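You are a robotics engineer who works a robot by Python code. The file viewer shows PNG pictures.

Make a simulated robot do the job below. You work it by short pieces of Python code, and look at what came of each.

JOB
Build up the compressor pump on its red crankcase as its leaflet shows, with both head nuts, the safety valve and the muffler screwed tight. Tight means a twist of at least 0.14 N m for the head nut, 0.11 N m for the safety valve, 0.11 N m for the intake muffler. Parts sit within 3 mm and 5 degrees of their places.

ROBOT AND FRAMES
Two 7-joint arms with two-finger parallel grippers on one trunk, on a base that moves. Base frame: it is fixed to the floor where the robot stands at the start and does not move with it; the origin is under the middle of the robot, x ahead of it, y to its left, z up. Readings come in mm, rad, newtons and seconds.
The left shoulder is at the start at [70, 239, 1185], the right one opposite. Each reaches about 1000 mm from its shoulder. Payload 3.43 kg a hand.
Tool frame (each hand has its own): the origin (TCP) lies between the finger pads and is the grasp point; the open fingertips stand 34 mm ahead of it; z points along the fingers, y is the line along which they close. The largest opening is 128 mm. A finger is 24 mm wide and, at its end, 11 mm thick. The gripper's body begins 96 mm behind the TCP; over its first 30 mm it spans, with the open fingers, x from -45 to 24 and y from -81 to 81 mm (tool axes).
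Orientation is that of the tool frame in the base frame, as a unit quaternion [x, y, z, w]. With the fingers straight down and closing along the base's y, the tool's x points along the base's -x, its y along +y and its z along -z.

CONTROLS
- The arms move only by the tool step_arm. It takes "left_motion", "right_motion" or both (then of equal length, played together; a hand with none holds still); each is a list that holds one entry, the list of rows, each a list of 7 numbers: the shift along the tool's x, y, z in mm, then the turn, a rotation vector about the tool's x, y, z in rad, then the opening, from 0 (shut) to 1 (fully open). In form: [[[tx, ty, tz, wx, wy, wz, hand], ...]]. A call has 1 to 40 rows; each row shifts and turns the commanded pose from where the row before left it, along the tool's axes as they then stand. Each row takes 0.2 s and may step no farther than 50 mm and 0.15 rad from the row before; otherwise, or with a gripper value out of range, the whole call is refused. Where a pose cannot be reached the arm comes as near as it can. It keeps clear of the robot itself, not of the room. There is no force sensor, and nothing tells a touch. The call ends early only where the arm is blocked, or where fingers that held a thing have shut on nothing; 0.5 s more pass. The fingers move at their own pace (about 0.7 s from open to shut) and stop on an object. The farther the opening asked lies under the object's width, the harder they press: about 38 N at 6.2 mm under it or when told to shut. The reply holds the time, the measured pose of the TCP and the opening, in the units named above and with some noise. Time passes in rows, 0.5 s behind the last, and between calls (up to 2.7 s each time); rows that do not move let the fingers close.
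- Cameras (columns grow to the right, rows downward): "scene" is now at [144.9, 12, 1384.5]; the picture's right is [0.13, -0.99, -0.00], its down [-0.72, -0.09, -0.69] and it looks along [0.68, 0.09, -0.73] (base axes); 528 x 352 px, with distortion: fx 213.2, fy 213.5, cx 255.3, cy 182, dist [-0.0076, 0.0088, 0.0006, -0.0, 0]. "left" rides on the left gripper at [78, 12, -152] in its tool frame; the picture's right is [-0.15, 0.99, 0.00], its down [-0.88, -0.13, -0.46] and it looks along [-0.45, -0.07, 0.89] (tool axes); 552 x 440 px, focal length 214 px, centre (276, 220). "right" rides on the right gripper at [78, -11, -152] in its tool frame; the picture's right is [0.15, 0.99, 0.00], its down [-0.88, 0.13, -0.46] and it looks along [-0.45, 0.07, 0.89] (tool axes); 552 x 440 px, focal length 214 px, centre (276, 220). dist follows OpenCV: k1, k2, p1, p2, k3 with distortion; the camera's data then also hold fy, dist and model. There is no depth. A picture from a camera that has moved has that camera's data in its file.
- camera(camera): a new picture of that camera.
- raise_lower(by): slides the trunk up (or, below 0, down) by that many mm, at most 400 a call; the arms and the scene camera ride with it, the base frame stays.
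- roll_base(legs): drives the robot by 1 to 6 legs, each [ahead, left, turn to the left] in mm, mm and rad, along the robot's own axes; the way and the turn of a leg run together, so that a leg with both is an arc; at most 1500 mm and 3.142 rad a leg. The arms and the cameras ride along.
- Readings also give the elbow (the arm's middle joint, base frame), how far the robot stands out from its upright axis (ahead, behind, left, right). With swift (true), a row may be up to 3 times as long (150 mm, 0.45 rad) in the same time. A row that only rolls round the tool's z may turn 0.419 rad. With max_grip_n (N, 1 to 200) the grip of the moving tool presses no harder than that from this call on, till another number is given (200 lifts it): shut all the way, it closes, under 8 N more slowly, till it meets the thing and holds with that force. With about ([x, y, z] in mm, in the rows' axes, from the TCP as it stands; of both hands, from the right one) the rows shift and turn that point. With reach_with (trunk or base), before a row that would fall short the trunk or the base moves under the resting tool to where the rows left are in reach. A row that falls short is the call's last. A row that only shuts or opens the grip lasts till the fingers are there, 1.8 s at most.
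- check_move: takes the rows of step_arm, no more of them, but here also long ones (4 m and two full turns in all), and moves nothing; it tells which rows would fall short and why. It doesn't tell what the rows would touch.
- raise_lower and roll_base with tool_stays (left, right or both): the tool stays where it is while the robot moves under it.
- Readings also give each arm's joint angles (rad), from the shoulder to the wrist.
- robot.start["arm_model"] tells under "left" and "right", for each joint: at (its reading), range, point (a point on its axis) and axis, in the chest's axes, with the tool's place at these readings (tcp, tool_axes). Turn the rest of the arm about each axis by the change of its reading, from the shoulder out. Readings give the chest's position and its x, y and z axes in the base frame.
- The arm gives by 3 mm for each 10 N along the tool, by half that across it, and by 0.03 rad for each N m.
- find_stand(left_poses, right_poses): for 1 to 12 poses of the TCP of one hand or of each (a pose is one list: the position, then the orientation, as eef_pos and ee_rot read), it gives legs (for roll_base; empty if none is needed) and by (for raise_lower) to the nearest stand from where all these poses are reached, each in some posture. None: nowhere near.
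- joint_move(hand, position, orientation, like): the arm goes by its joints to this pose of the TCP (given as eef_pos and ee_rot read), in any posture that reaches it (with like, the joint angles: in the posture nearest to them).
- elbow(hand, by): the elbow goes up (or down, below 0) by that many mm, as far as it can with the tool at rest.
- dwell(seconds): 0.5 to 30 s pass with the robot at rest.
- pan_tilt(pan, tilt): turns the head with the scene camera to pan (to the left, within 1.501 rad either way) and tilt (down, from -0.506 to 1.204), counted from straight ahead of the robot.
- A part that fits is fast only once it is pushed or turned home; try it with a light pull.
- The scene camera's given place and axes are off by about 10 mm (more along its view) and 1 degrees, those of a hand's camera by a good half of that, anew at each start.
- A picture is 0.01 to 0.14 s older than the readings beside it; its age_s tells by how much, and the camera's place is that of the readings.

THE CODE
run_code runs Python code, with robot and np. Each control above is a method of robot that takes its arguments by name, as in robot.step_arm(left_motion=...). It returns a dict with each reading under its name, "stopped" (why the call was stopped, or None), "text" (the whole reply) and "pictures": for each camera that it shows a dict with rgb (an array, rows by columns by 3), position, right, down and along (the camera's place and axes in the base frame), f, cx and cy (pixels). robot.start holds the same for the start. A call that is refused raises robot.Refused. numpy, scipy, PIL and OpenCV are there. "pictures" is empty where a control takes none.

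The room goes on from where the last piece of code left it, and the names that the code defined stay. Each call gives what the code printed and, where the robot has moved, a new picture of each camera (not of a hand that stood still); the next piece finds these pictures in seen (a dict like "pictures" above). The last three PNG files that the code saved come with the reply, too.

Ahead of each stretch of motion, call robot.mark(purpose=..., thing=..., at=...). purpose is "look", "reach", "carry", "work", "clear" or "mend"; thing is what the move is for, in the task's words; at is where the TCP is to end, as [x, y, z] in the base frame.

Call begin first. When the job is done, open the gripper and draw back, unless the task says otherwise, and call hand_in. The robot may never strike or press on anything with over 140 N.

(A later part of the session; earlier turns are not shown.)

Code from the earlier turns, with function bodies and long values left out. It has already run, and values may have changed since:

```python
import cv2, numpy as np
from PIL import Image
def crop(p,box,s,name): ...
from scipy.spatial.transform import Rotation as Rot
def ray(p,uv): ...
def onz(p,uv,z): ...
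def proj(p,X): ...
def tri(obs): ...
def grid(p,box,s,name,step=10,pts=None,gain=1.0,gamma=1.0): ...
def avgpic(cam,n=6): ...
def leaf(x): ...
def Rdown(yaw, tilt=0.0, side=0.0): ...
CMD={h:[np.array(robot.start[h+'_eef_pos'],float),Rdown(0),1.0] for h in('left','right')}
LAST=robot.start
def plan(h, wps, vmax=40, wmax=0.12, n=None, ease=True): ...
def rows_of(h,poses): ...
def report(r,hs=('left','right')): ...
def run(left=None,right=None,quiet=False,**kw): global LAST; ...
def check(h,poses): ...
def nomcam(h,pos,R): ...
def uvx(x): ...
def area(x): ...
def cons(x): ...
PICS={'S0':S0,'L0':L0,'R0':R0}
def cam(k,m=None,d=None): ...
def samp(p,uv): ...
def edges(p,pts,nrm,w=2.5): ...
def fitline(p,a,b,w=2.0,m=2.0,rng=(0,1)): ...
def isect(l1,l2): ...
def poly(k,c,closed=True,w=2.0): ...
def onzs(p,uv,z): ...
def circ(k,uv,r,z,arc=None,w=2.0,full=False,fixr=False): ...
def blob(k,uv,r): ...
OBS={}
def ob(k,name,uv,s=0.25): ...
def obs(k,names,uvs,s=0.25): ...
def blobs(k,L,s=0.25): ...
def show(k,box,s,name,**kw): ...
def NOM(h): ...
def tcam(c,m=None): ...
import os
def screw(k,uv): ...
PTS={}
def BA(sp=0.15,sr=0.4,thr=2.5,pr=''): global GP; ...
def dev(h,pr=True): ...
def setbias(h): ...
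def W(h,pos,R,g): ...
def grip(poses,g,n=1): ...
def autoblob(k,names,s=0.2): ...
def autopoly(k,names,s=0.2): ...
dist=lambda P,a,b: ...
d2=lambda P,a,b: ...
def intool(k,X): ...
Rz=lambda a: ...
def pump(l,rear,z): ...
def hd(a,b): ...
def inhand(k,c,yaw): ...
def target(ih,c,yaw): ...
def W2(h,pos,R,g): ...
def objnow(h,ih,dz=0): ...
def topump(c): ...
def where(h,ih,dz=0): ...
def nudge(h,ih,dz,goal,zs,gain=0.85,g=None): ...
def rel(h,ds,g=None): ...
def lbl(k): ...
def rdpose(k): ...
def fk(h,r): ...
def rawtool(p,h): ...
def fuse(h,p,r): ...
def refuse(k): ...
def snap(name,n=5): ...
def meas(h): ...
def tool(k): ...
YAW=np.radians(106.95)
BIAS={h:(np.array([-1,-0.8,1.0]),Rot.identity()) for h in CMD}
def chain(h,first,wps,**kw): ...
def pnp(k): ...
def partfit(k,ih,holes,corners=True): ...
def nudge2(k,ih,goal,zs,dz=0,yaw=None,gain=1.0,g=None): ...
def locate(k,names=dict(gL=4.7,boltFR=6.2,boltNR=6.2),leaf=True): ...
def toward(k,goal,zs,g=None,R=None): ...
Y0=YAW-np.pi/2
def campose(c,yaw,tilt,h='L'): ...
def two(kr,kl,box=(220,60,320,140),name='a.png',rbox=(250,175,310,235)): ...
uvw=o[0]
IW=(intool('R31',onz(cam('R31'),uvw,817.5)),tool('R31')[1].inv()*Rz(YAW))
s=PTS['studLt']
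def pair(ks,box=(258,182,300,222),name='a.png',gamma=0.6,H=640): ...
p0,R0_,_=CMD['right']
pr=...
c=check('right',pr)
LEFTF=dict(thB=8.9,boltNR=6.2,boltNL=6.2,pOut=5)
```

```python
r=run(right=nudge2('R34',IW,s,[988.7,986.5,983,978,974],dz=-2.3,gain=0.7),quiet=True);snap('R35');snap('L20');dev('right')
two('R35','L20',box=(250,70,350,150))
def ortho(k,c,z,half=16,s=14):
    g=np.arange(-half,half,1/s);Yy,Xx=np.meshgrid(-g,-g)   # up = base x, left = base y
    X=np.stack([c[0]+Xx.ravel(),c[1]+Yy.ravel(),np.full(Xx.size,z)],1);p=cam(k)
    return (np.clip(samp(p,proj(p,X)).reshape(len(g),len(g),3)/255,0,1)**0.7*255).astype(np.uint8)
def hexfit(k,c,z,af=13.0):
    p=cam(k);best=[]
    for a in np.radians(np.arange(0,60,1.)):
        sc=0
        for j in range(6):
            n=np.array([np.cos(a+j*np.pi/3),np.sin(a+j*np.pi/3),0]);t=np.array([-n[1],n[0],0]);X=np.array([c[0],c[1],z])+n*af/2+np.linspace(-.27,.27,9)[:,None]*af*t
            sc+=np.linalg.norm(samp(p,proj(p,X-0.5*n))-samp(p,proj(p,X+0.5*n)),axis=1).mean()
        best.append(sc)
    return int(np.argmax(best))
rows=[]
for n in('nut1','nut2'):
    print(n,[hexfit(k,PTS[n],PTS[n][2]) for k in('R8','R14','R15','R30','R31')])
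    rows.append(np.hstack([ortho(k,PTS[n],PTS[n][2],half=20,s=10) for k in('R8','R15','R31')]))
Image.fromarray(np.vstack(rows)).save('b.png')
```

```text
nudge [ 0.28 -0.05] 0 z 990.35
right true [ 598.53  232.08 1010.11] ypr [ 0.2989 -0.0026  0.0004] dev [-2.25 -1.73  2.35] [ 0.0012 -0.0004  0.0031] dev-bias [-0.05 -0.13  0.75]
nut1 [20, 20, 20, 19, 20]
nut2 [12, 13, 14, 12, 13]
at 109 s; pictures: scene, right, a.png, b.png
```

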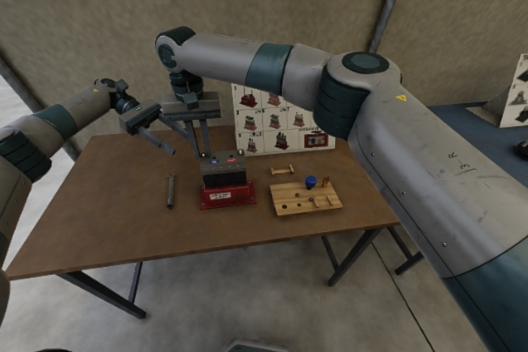

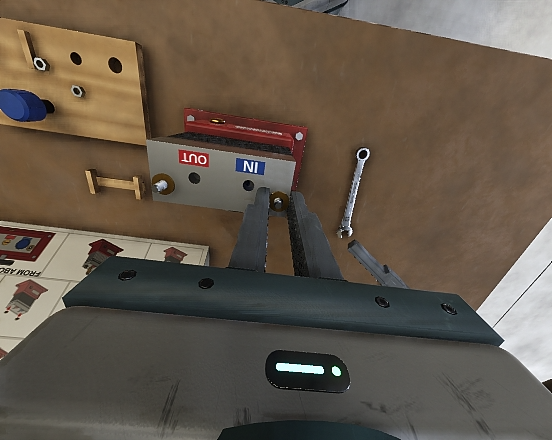

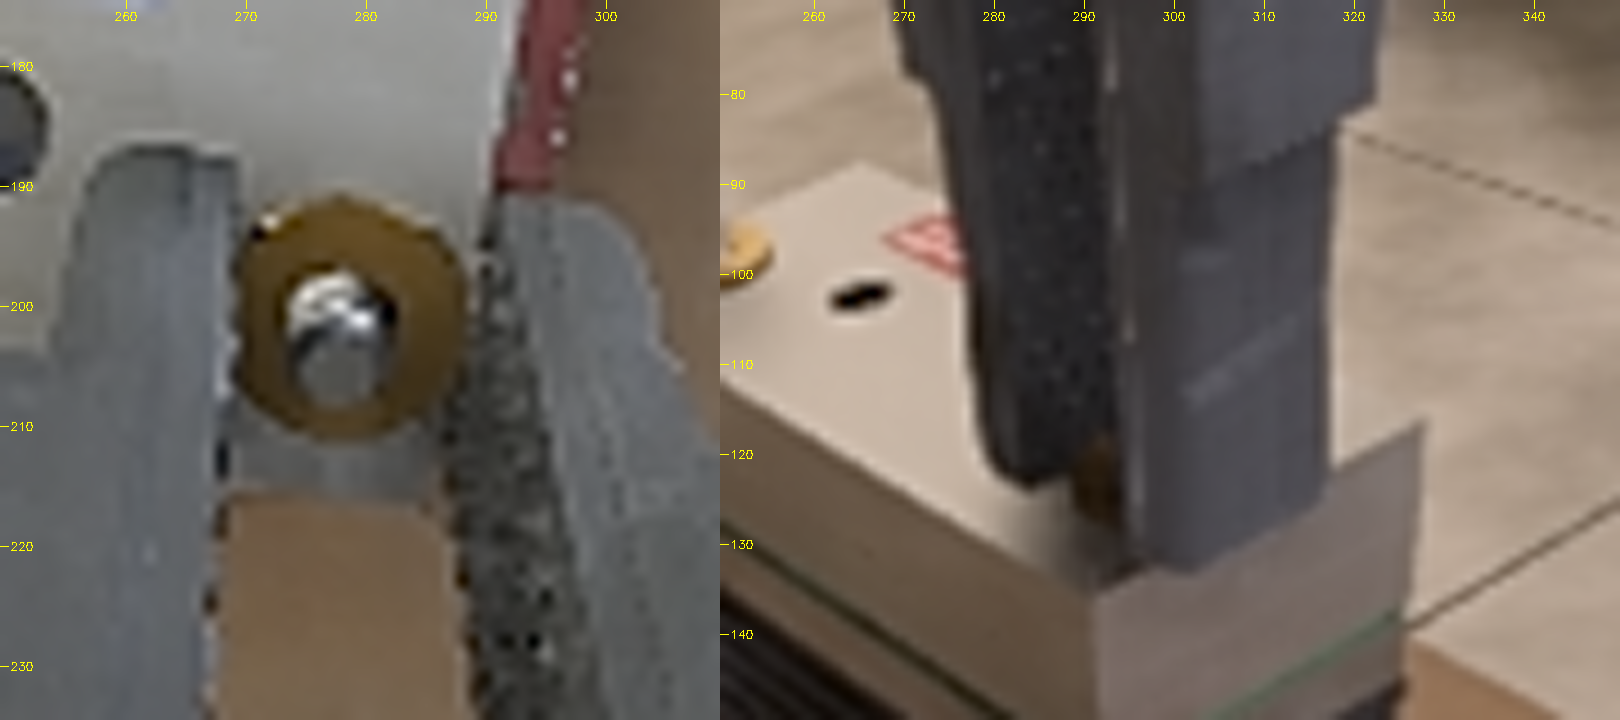

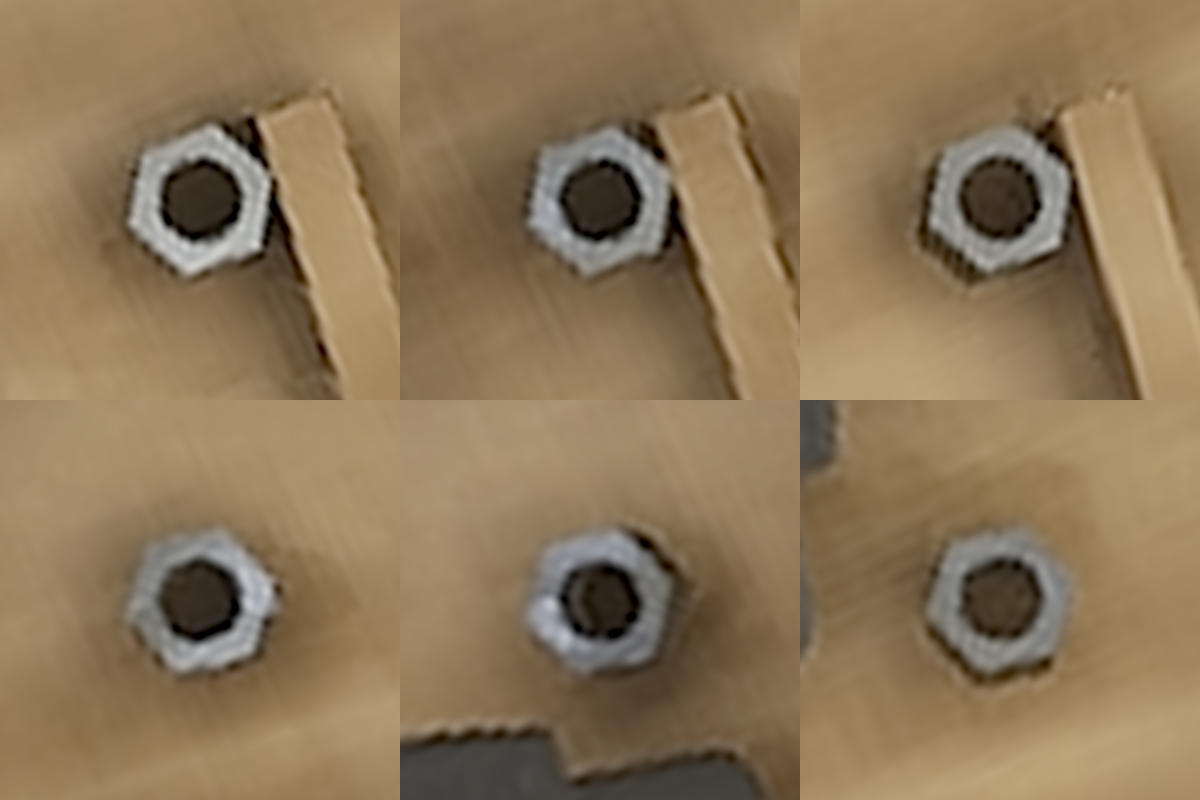

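```python
p0,R0_,_=CMD['right'];w=PTS['nut2'];yn=np.radians(103)
BIAS['right']=(np.array([-2.0,-1.7,1.8]),Rot.from_rotvec([0.0005,0.0015,0.002]))
robot.mark(purpose='clear',thing='second washer',at=(p0+[0,0,28]).tolist())
run(right=[(p0+[0,0,-1],R0_,0),(p0+[0,0,-1],R0_,0.22)],quiet=True)
robot.mark(purpose='reach',thing='head nut',at=[w[0],w[1],851])
pr=plan('right',[(p0+[0,0,30],R0_,0.22),W('right',pump(-120,-5,1035),Rdown(1.0),0.22),W('right',[w[0],w[1]+5,945],Rdown(yn-0.2),0.2),W('right',[w[0],w[1],864],Rdown(yn),0.2)],vmax=30)
r=run(right=pr);snap('R36');snap('L21');dev('right')
locate('R36',dict(thB=8.9,nut1=4,nut2=4),False);print(tool('R36')[0]-w)
two('R36','L21',box=(230,70,330,150))
```

```text
right pos [625.8 -63.6 863.6] err [-2.1 -3.3  1.4] roterr [0.001 0.006 0.   ] open 27.9 q [1.478, 0.38, -1.653, 1.597, 1.48, -1.456, -0.572]
t 113.8 stopped None chest [5.7, 1.6, 1184.4]
right true [626.01 -63.17 864.42] ypr [ 1.7977 -0.0015  0.0032] dev [-1.89 -2.83  2.22] [0.0012 0.0049 0.002 ] dev-bias [ 0.11 -1.13  0.42]
R36 thB [-0.11 -0.01]; R36 nut1 [0.3 0.8]; R36 nut2 [0.45 0.78]; 
pnp R36 [-0.28 -0.45 -0.55  0.09 -0.01 -0.11] {'thB': [0.3, 0.4], 'nut1': [-0.1, -0.1], 'nut2': [-0.2, -0.2]}
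[ 0.6161 -1.6535 43.8669]
at 114 s; pictures: scene, right, a.png
```

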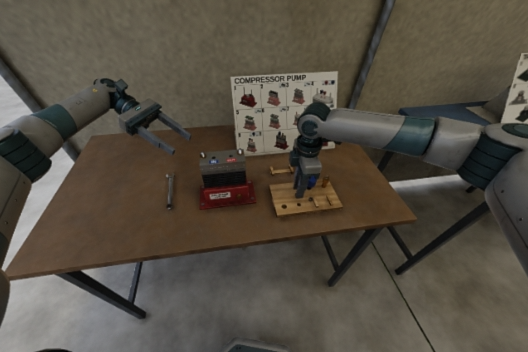

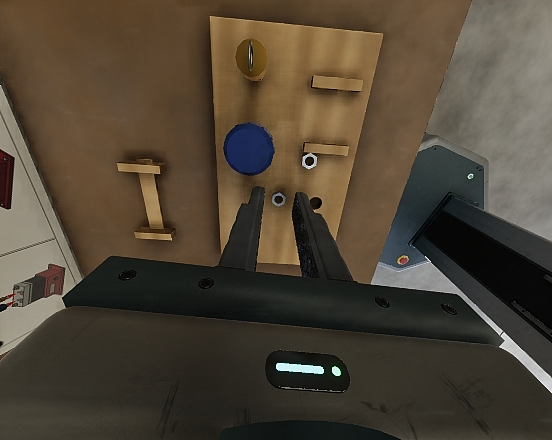

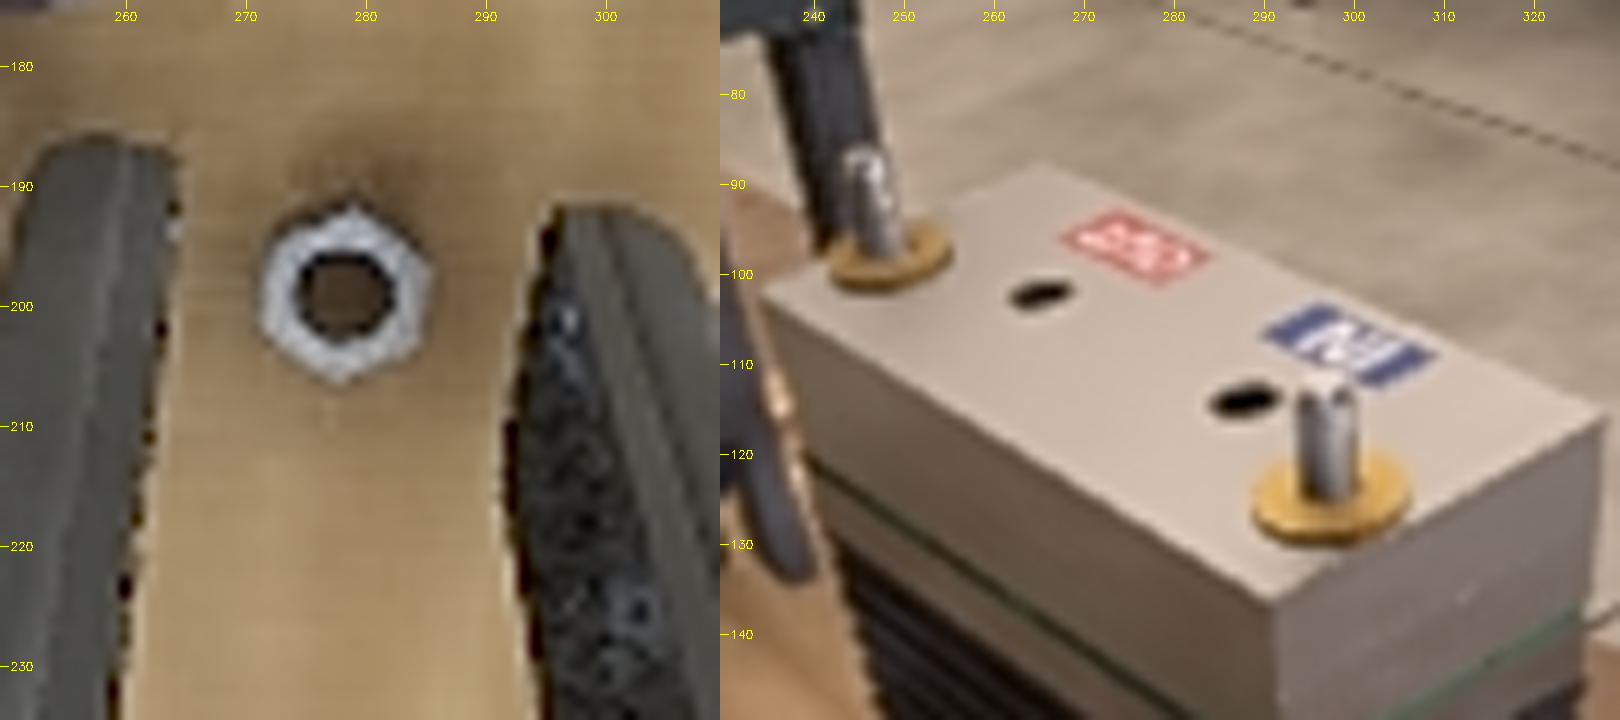

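```python
w=onz(cam('R36'),OBS[('R36','nut2')][0],821.2);OBS.pop(('R36','thB'))
r=run(right=grip(toward('R36',w,[856,851.2]),0),max_grip_n=200);snap('R37');dev('right');locate('R37',dict(nut1=4,thR=6.9),False)
o=circ('R37',proj(cam('R37'),w),4,821.2,full=True,w=1.2);uvn=o[0];IN=(intool('R37',o[1]),tool('R37')[1].inv()*Rz(YAW));print(o,IN[0],tool('R37')[0])
s=PTS['studLt'];YS=np.radians(225)
if 11<r['right_opening']<13.6:
    p0,R0_,_=CMD['right']
    pr=plan('right',[(p0+[0,3,65],Rz(0.1)*R0_,0),W('right',pump(-190,-30,1010),Rdown(2.5),0),W('right',pump(-70,0,1042),Rdown(3.2),0),W('right',[s[0]+1,s[1]-4,1040],Rdown(YS-0.03),0),W('right',np.r_[s[:2]-Rdown(YS).apply(IN[0])[:2],1030],Rdown(YS),0)],vmax=30)
    c=check('right',pr)
    if 'every row' in c['text']:
        robot.mark(purpose='carry',thing='head nut',at=[s[0],s[1],1023])
        r=run(right=pr);snap('R38');snap('L22');print(r['text'])
        two('R38','L22',box=(250,70,350,150))
```

```text
toward [-0.82  1.71] 864.7
right pos [624.8 -61.1 850.7] err [-2.3 -2.5  2. ] roterr [ 0.001 -0.001  0.003] open 12.3 q [1.459, 0.375, -1.662, 1.595, 1.456, -1.44, -0.564]
t 115.1 stopped None chest [5.6, 1.6, 1184.4]
right true [625.15 -60.7  850.32] ypr [ 1.7978  0.0013 -0.0025] dev [-1.92 -2.07  1.62] [-0.0002 -0.0012  0.0021] dev-bias [ 0.08 -0.37 -0.18]
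R37 nut1 [-0.06  0.07]; R37 thR [0.29 0.06]; 
pnp R37 [-0.07 -0.05  0.02  0.04 -0.09  0.07] {'nut1': [0.2, -0.0], 'thR': [-0.2, -0.0]}
(array([278.5726, 201.2849]), array([625.7984, -62.3795, 821.2   ]), np.float64(4.1844337965640825), np.float64(0.13161235610769895)) [ 1.7147 -0.0913 29.0716] [625.2429 -60.7091 850.269 ]
right 22 every row is in reach
right pos [ 597.3  231.4 1029.1] err [-2.2 -0.2  0.9] roterr [ 0.001  0.001 -0.002] open 12.3 q [1.682, -0.291, -1.482, 0.993, 1.627, -1.674, -2.632]
t 119.9 stopped None chest [6.1, 3.2, 1183.8]
time: 119.9
left_eef_pos: [662.5, 349.6, 977.6]
left_ee_rot: [-0.511, 0.676, -0.319, -0.425]
left_opening: 72.0
left_joint angles: [1.309, 0.808, -1.297, 0.855, -0.667, 1.768, -1.735]
left_elbow: [380.3, 526.9, 1112.4]
right_eef_pos: [597.3, 231.4, 1029.1]
right_ee_rot: [0.925, 0.381, 0.0, 0.0]
right_opening: 12.3
right_joint angles: [1.682, -0.291, -1.482, 0.993, 1.627, -1.674, -2.632]
right_elbow: [467.0, -83.9, 1229.8]
right joints allow a turn about the tool's z of: [5.585, -0.349]
trunk travel left (down, up): [-665.0, 275.0]
robot x, y, heading: [-0.7, 0.5, 0.007]
stands out: [770.0, 299.0, 621.0, 311.0]
chest position: [6.1, 3.2, 1183.8]
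chest axes: [[1.0, 0.0, -0.0047], [0.0, 1.0, -0.0027], [0.0047, 0.0027, 1.0]]
head pan, tilt: [0.127, 0.812]
at 120 s; pictures: scene, right, a.png
```

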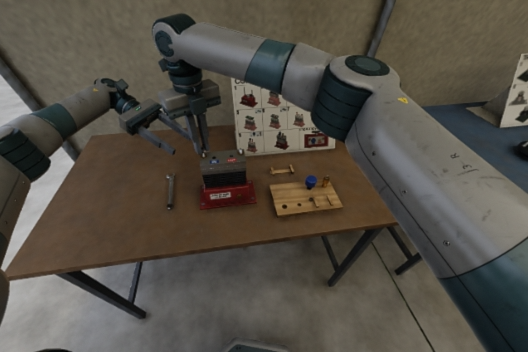

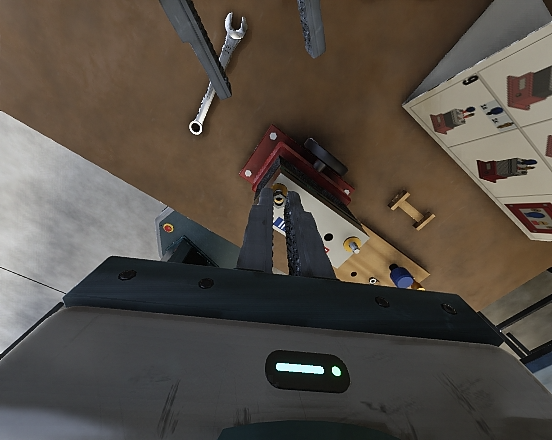

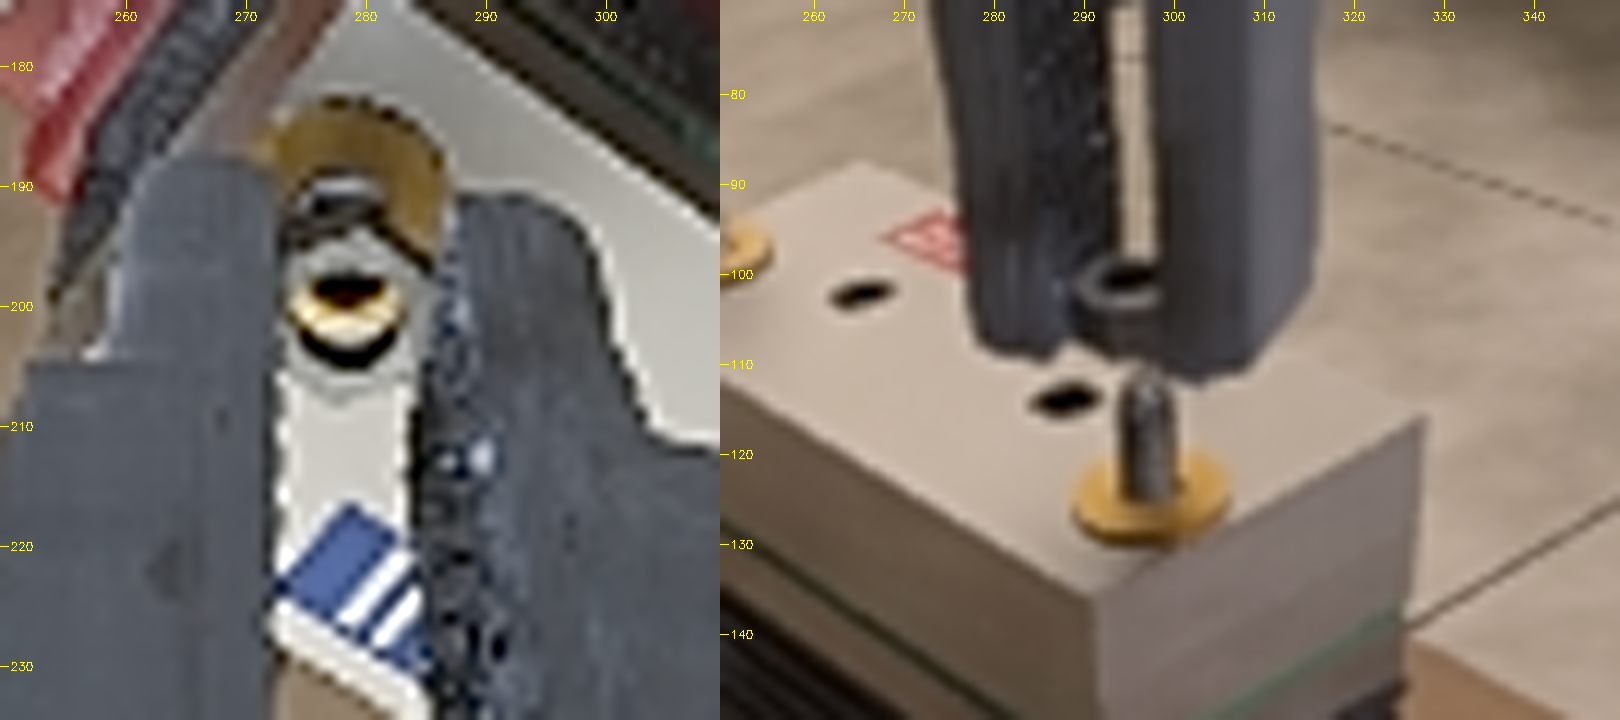

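```python
def vis(k,cands=dict(thB=8.9,thR=6.9,boltNR=6.2,boltNL=6.2,boltFL=6.2,boltFR=6.2,pIn=5,pOut=5)):
    grid(PICS[k],(200,90,420,270),5,'b.png',gamma=0.7,pts=proj(cam(k),[PTS[n] for n in cands]+[PTS['studLt'],PTS['studRt']]))
BACKF=dict(boltNL=6.2,boltFL=6.2,pOut=5)
autoblob('R38',BACKF);lbl('R38')
for k in('R27','R29','R30','R34','R36','R37','R15'):
    for key in[x for x in OBS if x[0]==k]: OBS.pop(key)
BA(pr='studLt studRt boltNL boltFL pIn pOut');s=PTS['studLt'];vis('R38')
r=run(right=nudge2('R38',IN,s,[991.5,990],dz=-6.5,gain=0.85),quiet=True);snap('R39');snap('L23');locate('R39',BACKF);dev('right')
x=nudge2('R39',IN,s,[0],dz=-6.5);two('R39','L23',box=(250,70,350,150))
```

```text
R38 boltNL [-0.45 -0.3 ]; R38 boltFL [-0.85 -0.24]; R38 pOut [-0.73 -0.56]; 
lBL [-1.1648 -1.0319]
chi2 211 dof 551
S [  0.68   4.09   5.53  -4.66  -9.13 -17.28] [1.09 1.62 0.63 1.98 1.17 0.78]
L [-1.42  3.6  10.4   6.67 -3.42 -0.39] [0.11 0.23 0.45 0.73 0.59 0.54]
R [-3.71  4.75 -1.7   9.26  7.5   1.58] [0.14 0.22 0.44 0.65 0.52 0.48]
GP [  11.67    0.43   33.46   22.99   29.08   52.97 -104.53]
off: [('L0', 'piston', [-0.2, 0.7]), ('L6', 'studRt', [0.2, 1.2]), ('R0', 'nut1', [0.1, 1.1])]
studLt [598.6 231.3 988.4] [0.18 0.22 0.54]
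studRt [630.2 128.  988.5] [0.14 0.18 0.54]
boltNL [545.1 244.8 810.9] [0.28 0.29 0.52]
boltFL [617.5 267.  810.9] [0.36 0.36 0.52]
pIn [597.8 200.2 973.1] [0.25 0.32 0.44]
pOut [612.5 152.5 973.1] [0.2  0.22 0.44]
nudge [-0.18 -0.18] 0 z 994.0
R39 boltNL [-0.31 -0.27]; R39 boltFL [-0.32 -0.41]; R39 pOut [-0.4  -0.21]; 
lBL [0.2165 0.159 ]
pnp R39 [ 0.34  0.19  0.2  -0.27  0.21 -0.45] {'boltNL': [0.1, 0.1], 'boltFL': [0.1, 0.2], 'pOut': [0.1, 0.0], 'lBL': [-0.3, -0.4]}
right true [ 597.4   231.13 1025.44] ypr [-2.3598 -0.0004  0.0002] dev [-1.93 -0.28  1.23] [ 0.0001  0.0017 -0.0016] dev-bias [ 0.07  1.42 -0.57]
nudge [-0.03 -0.6 ] 0 z 989.8
at 121 s; pictures: scene, right, b.png, a.png
```

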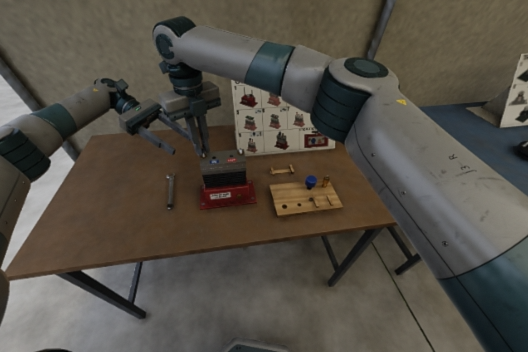

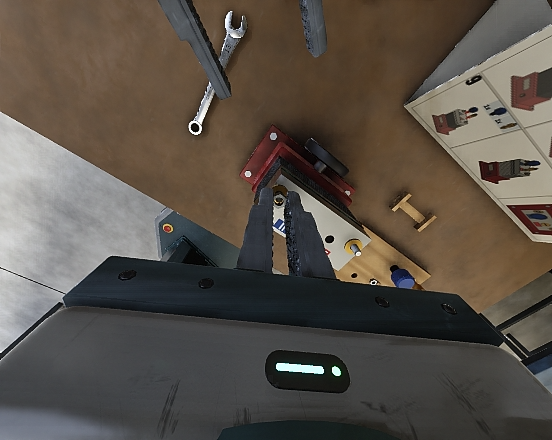

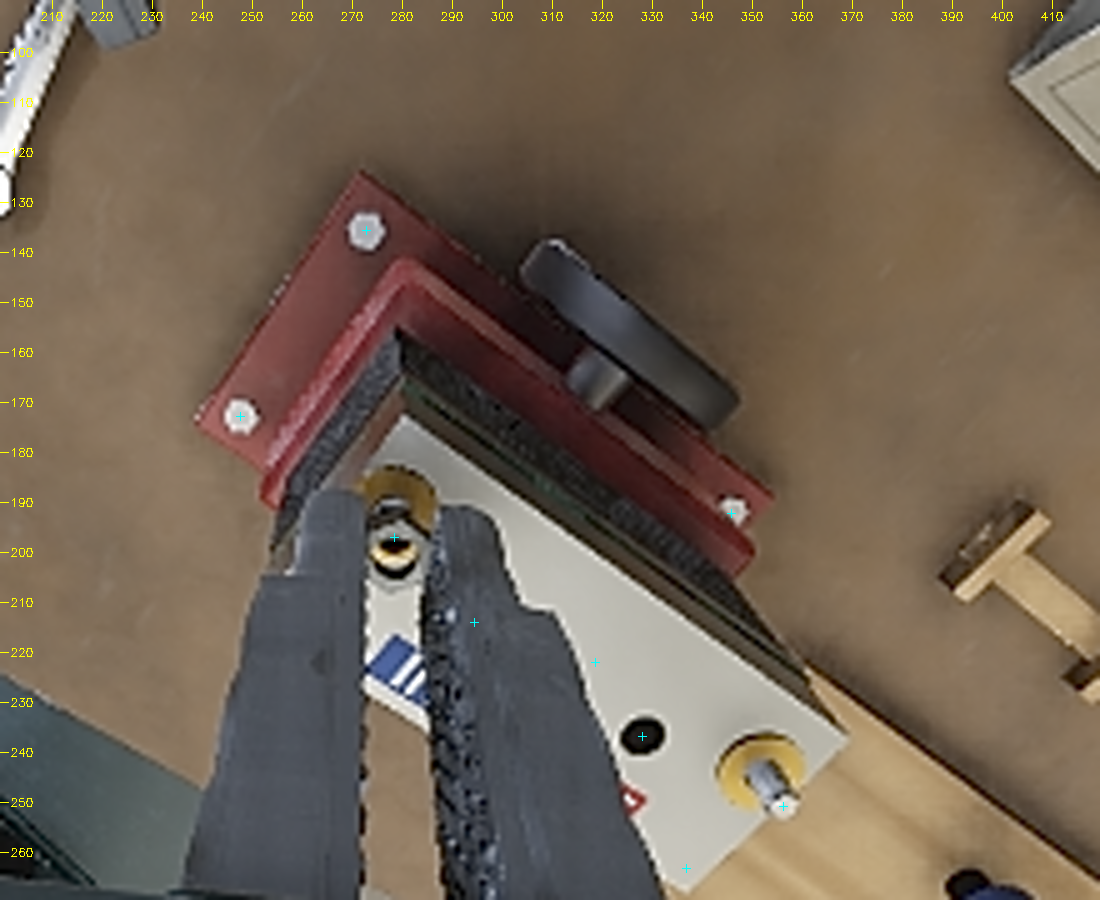

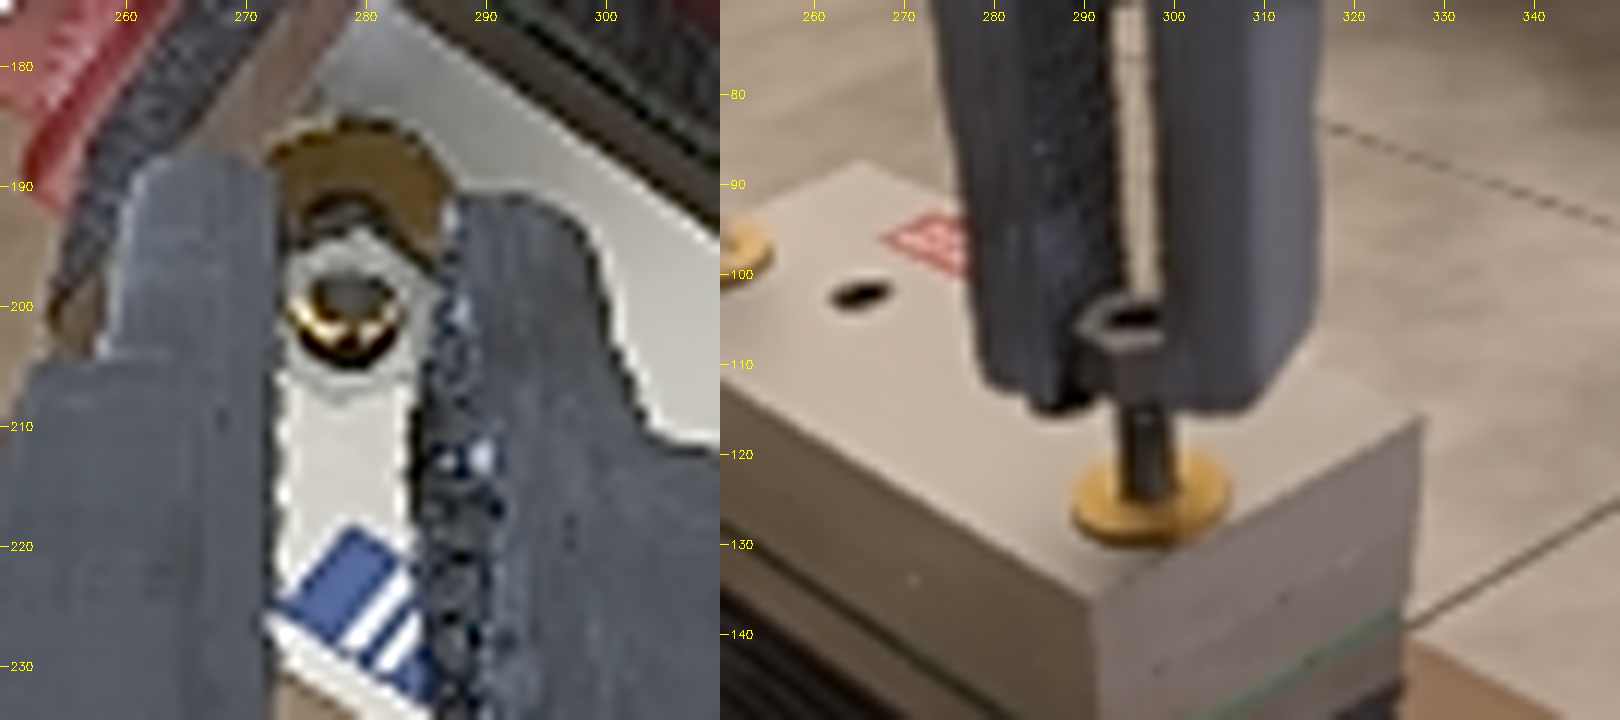

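```python
robot.mark(purpose='work',thing='head nut',at=[s[0],s[1],1011])
r=run(right=nudge2('R39',IN,s,[988.5,986.5,984],dz=-6.5,gain=0.8),quiet=True);snap('R40');snap('L24');locate('R40',BACKF);dev('right')
x=nudge2('R40',IN,s,[0],dz=-6.5);two('R40','L24',box=(250,70,350,150))
```

```text
nudge [-0.02 -0.48] 0 z 989.8
R40 boltNL [-0.18 -0.03]; R40 boltFL [-0.15 -0.1 ]; R40 pOut [-0.18 -0.19]; 
lBL [-0.1461  0.2645]
pnp R40 [ 0.12  0.11 -0.12  0.05  0.24 -0.13] {'boltNL': [0.1, -0.0], 'boltFL': [0.0, 0.1], 'pOut': [-0.0, 0.1], 'lBL': [-0.0, -0.3]}
right true [ 597.42  229.87 1019.95] ypr [-2.3598 -0.0008 -0.0004] dev [-1.89 -1.05  1.55] [ 0.0002  0.0024 -0.0016] dev-bias [ 0.11  0.65 -0.25]
nudge [-0.03  0.31] 0 z 984.53
at 122 s; pictures: scene, right, a.png
```

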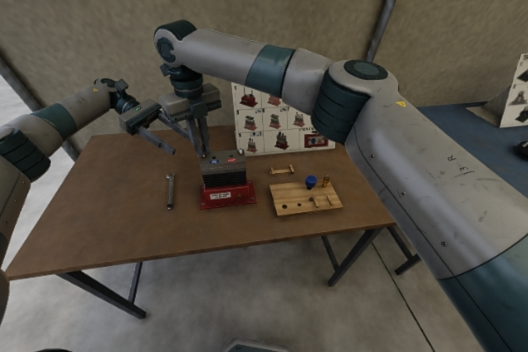

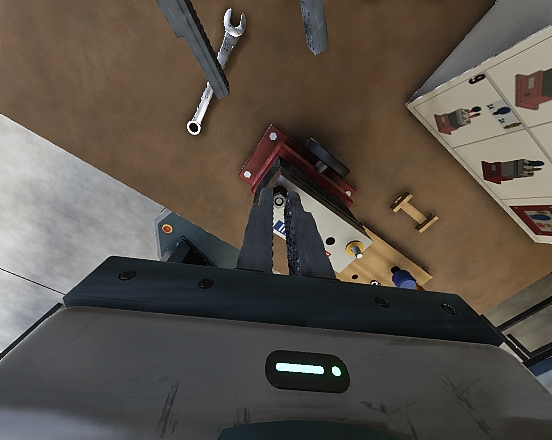

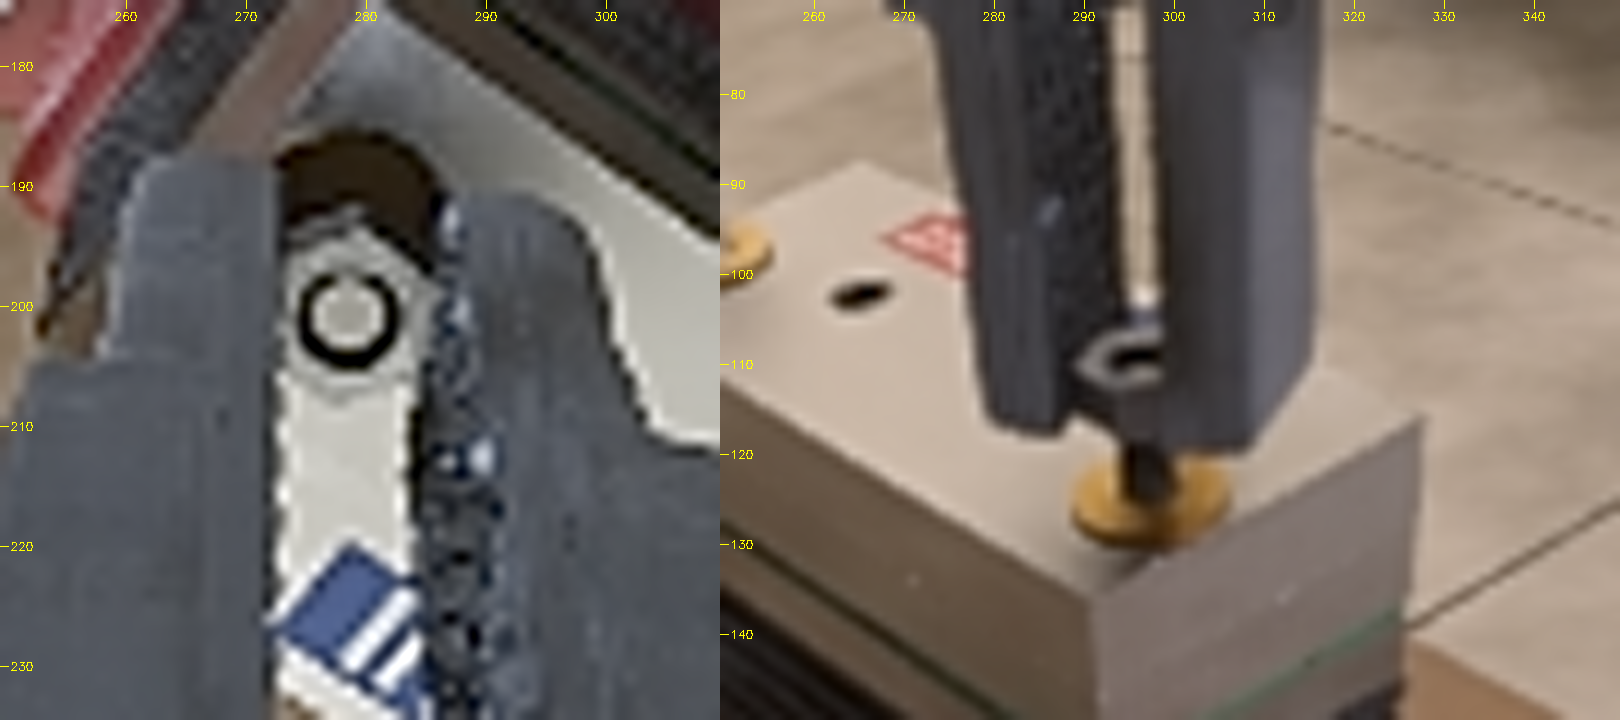

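```python
r=run(right=rel('right',[(0,0.1,-1.5),(0,0.1,-3)]),quiet=True);snap('R41');snap('L25');locate('R41',BACKF);dev('right')
x=nudge2('R41',IN,s,[0],dz=-6.5);two('R41','L25',box=(250,70,350,150))
```

```text
R41 boltNL [-0.3   0.32]; R41 boltFL [-0.26  0.15]; R41 pOut [-0.36  0.46]; 
lBL [0.2221 0.868 ]
pnp R41 [ 0.28 -0.42  0.09  0.25  0.2  -0.51] {'boltNL': [0.1, -0.0], 'boltFL': [0.1, 0.1], 'pOut': [0.1, 0.0], 'lBL': [-0.4, -0.5]}
right true [ 597.03  229.7  1017.22] ypr [-2.3597 -0.0019  0.0001] dev [-2.27 -1.32  1.81] [-0.0009  0.0028 -0.0015] dev-bias [-0.27  0.38  0.01]
nudge [0.01 0.27] 0 z 981.35
at 122 s; pictures: scene, right, a.png
```

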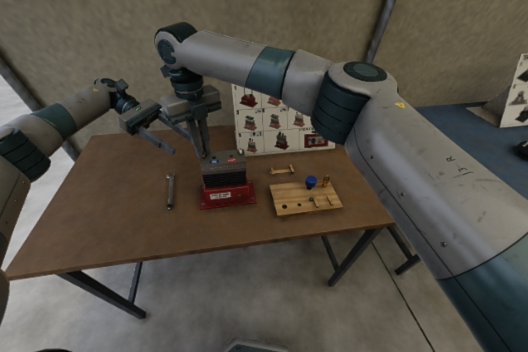

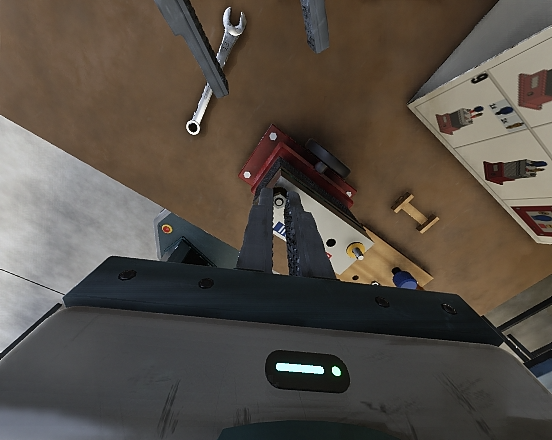

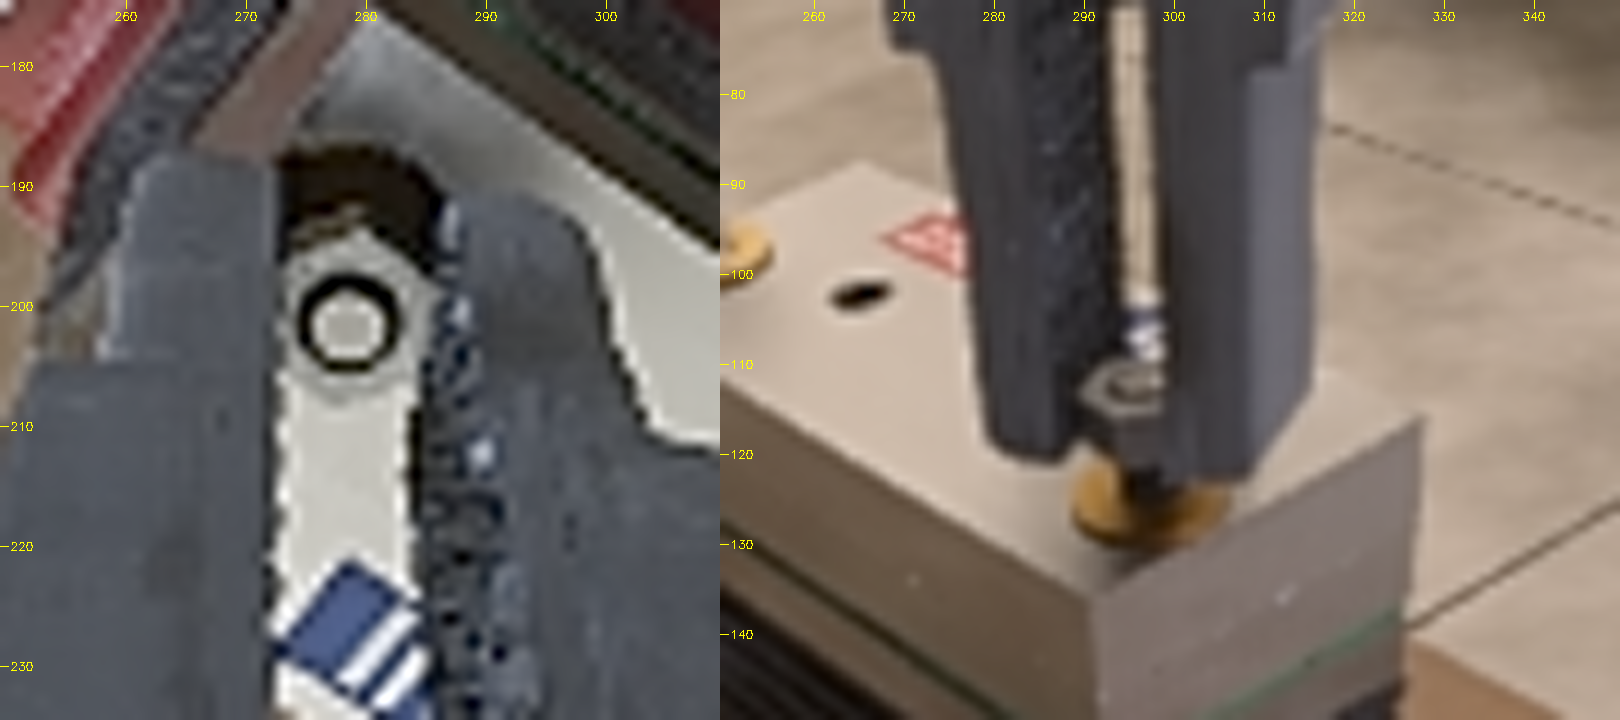

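```python
r=run(right=rel('right',[(0,0.1,-2),(0,0.1,-4)]),quiet=True);snap('R42');snap('L26');locate('R42',BACKF,False);dev('right')
x=nudge2('R42',IN,s,[0],dz=-6.5);two('R42','L26',box=(250,70,350,150))
```

```text
R42 boltNL [ 0.06 -0.19]; R42 boltFL [ 0.09 -0.37]; R42 pOut [ 0.33 -0.02]; 
pnp R42 [-0.17  0.11  0.37 -0.26 -0.06 -0.01] {'boltNL': [0.0, 0.0], 'boltFL': [0.0, 0.1], 'pOut': [-0.1, -0.1]}
right true [ 597.61  229.66 1015.88] ypr [-2.36   -0.0008  0.001 ] dev [-1.7  -1.46  4.48] [-0.0007  0.0014 -0.0018] dev-bias [0.3  0.24 2.68]
nudge [0.19 0.57] 0 z 980.05
at 123 s; pictures: scene, a.png
```

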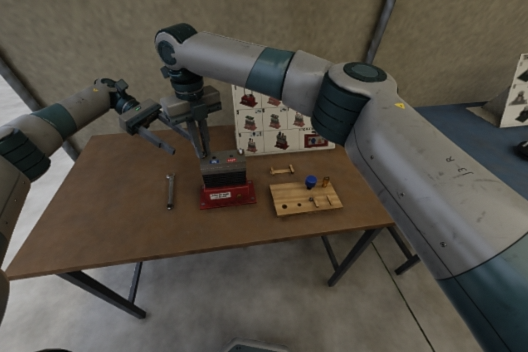

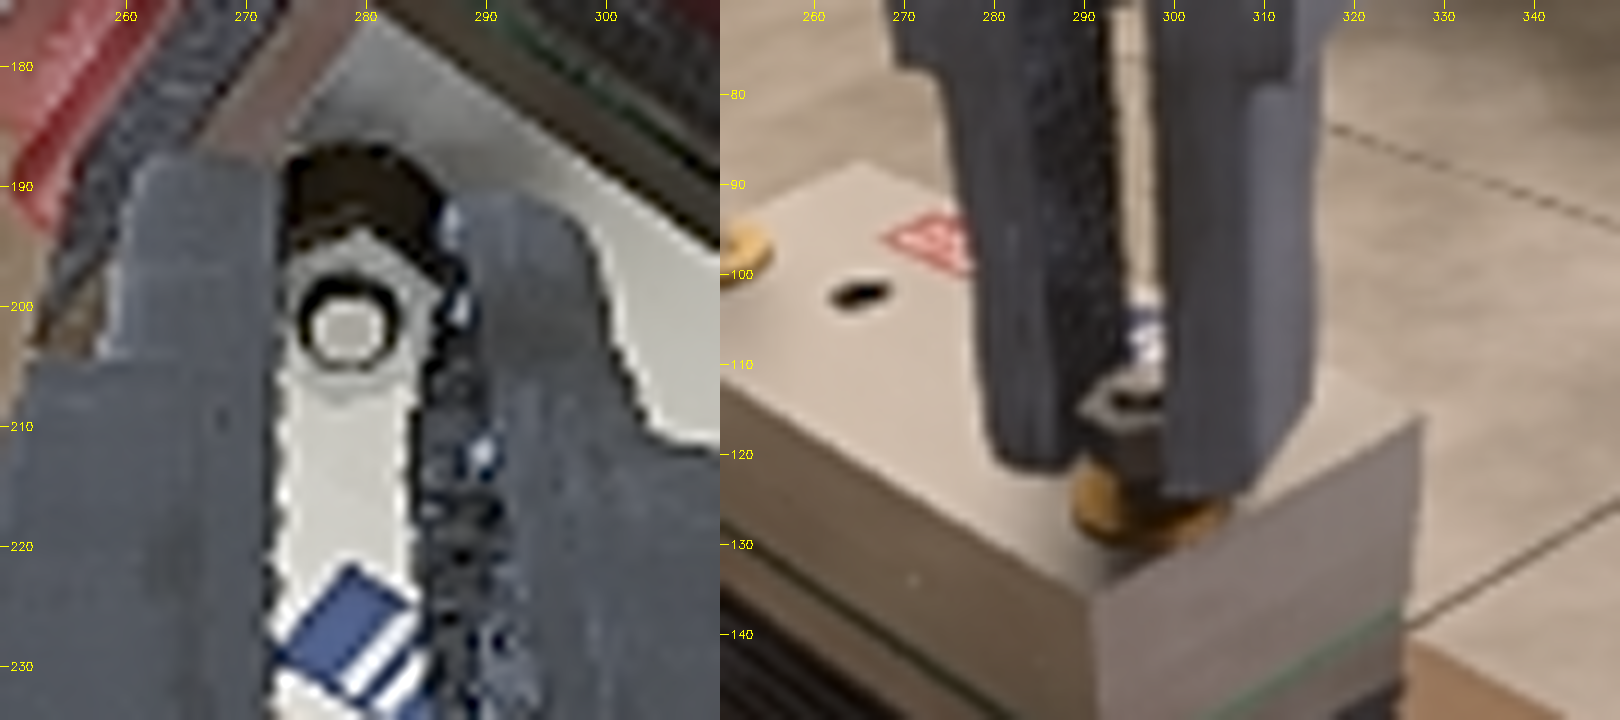

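```python
def rawrun(h,rows,about=None,**kw):
    global LAST
    if about is not None: kw['about']=[float(x) for x in about]
    r=robot.step_arm(**{h+'_motion':[[[float(x) for x in row] for row in rows]]},**kw);LAST=r
    p,R,g=CMD[h];a=np.zeros(3) if about is None else np.array(about,float);c=p+R.apply(a)
    for row in rows: c=c+R.apply(row[:3]);R=R*Rot.from_rotvec(row[3:6])
    CMD[h]=[c-R.apply(a),R,rows[-1][6]]
    if r['stopped']: print(r['text'])
    return r
def roll(ang,g,w=0.41):
    n=int(np.ceil(abs(ang)/w));return [[0,0,0,0,0,ang/n,g]]*n
AB=[IN[0][0],IN[0][1],0]
r=rawrun('right',roll(np.radians(300),0,0.38),about=AB);report(r,['right']);dev('right')
snap('R43');snap('L27');two('R43','L27',box=(250,70,350,150))
```

```text
right pos [ 598.8  228.9 1013.9] err [-2.2 -1.9  2.5] roterr [0.001 0.001 0.001] open 12.3 q [1.747, -0.288, -1.651, 0.997, 1.78, -1.553, 2.588]
t 126.2 stopped None chest [5.7, 2.8, 1183.9]
right true [ 599.11  228.95 1014.31] ypr [-1.3109 -0.0008 -0.0011] dev [-1.87 -1.82  2.9 ] [-0.0005  0.0024  0.0001] dev-bias [ 0.13 -0.12  1.1 ]
at 126 s; pictures: scene, right, a.png
```

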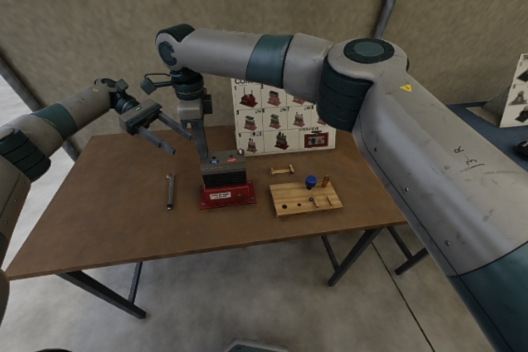

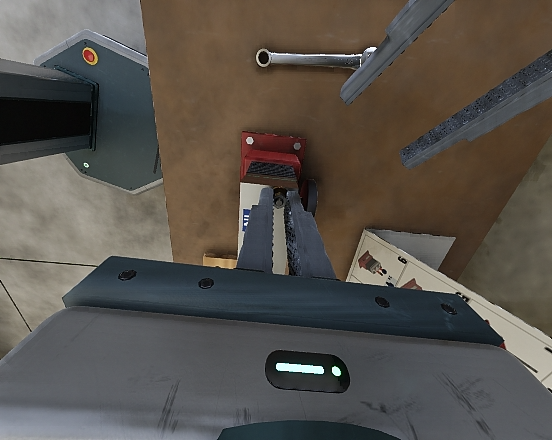

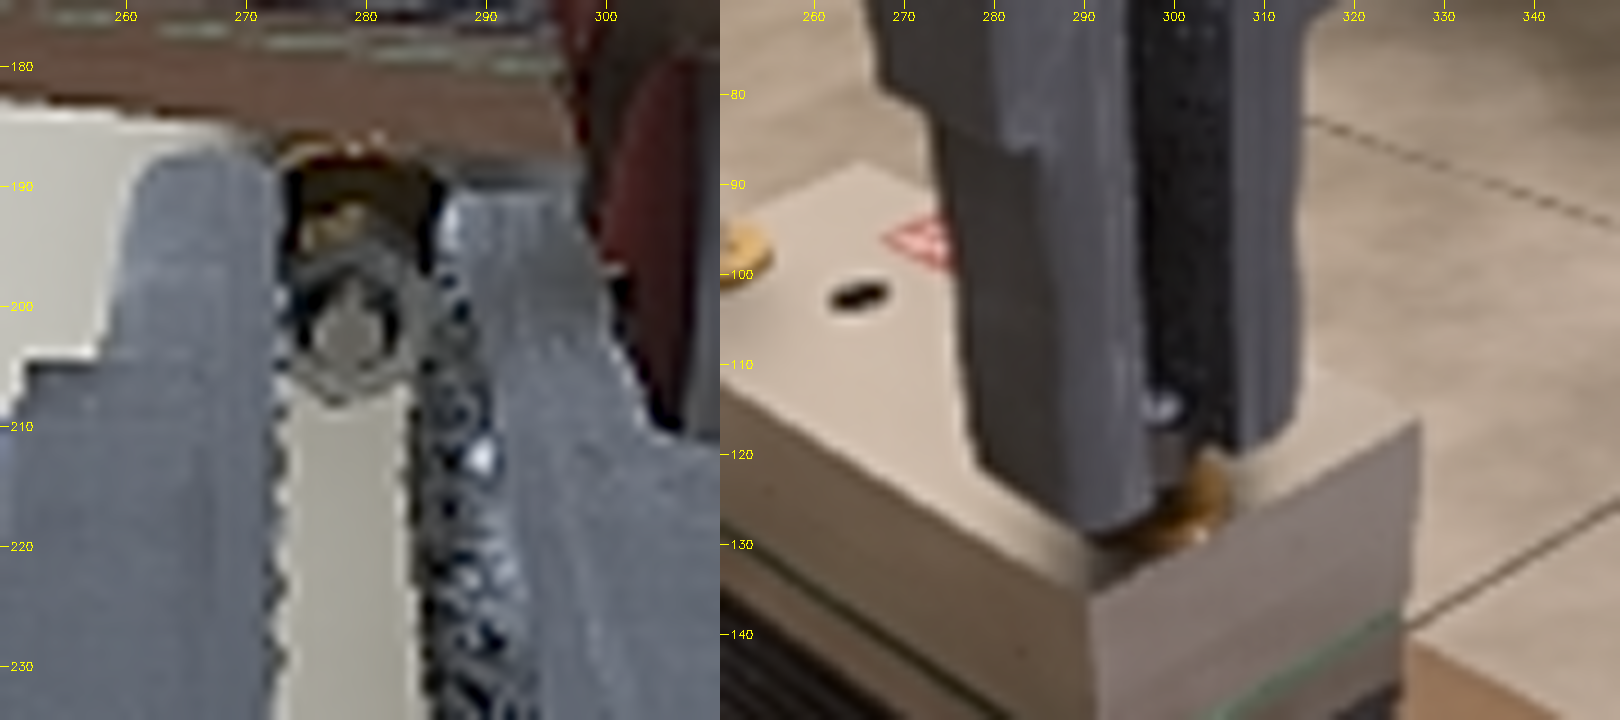

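```python
def stroke(ab,back=300,fwd=300,gopen=0.18,dz=1.4,up=0.0,w=0.38,**kw):
    rows=[[0,0,-up,0,0,0,gopen]]+roll(-np.radians(back),gopen)+[[0,0,0,0,0,0,0]]+([[0,0,dz,0,0,0,0]] if dz else [])+roll(np.radians(fwd),0,w)
    if up: rows=[[0,0,0,0,0,0,gopen]]+rows
    r=rawrun('right',rows,about=ab,**kw);report(r,['right']);dev('right');return r
r=stroke(AB)
snap('R44');snap('L28');two('R44','L28',box=(250,70,350,150))
```

```text
right pos [ 598.4  228.4 1013.2] err [-2.6 -2.4  3.2] roterr [-0.004  0.002 -0.003] open 12.3 q [1.737, -0.29, -1.639, 0.995, 1.763, -1.562, 2.594]
t 133.7 stopped None chest [5.2, 2.7, 1184.2]
right true [ 599.1   229.1  1012.82] ypr [-1.3145 -0.0041 -0.0019] dev [-1.89 -1.66  2.81] [-0.0039  0.0023 -0.0035] dev-bias [0.11 0.04 1.01]
at 134 s; pictures: scene, a.png
```

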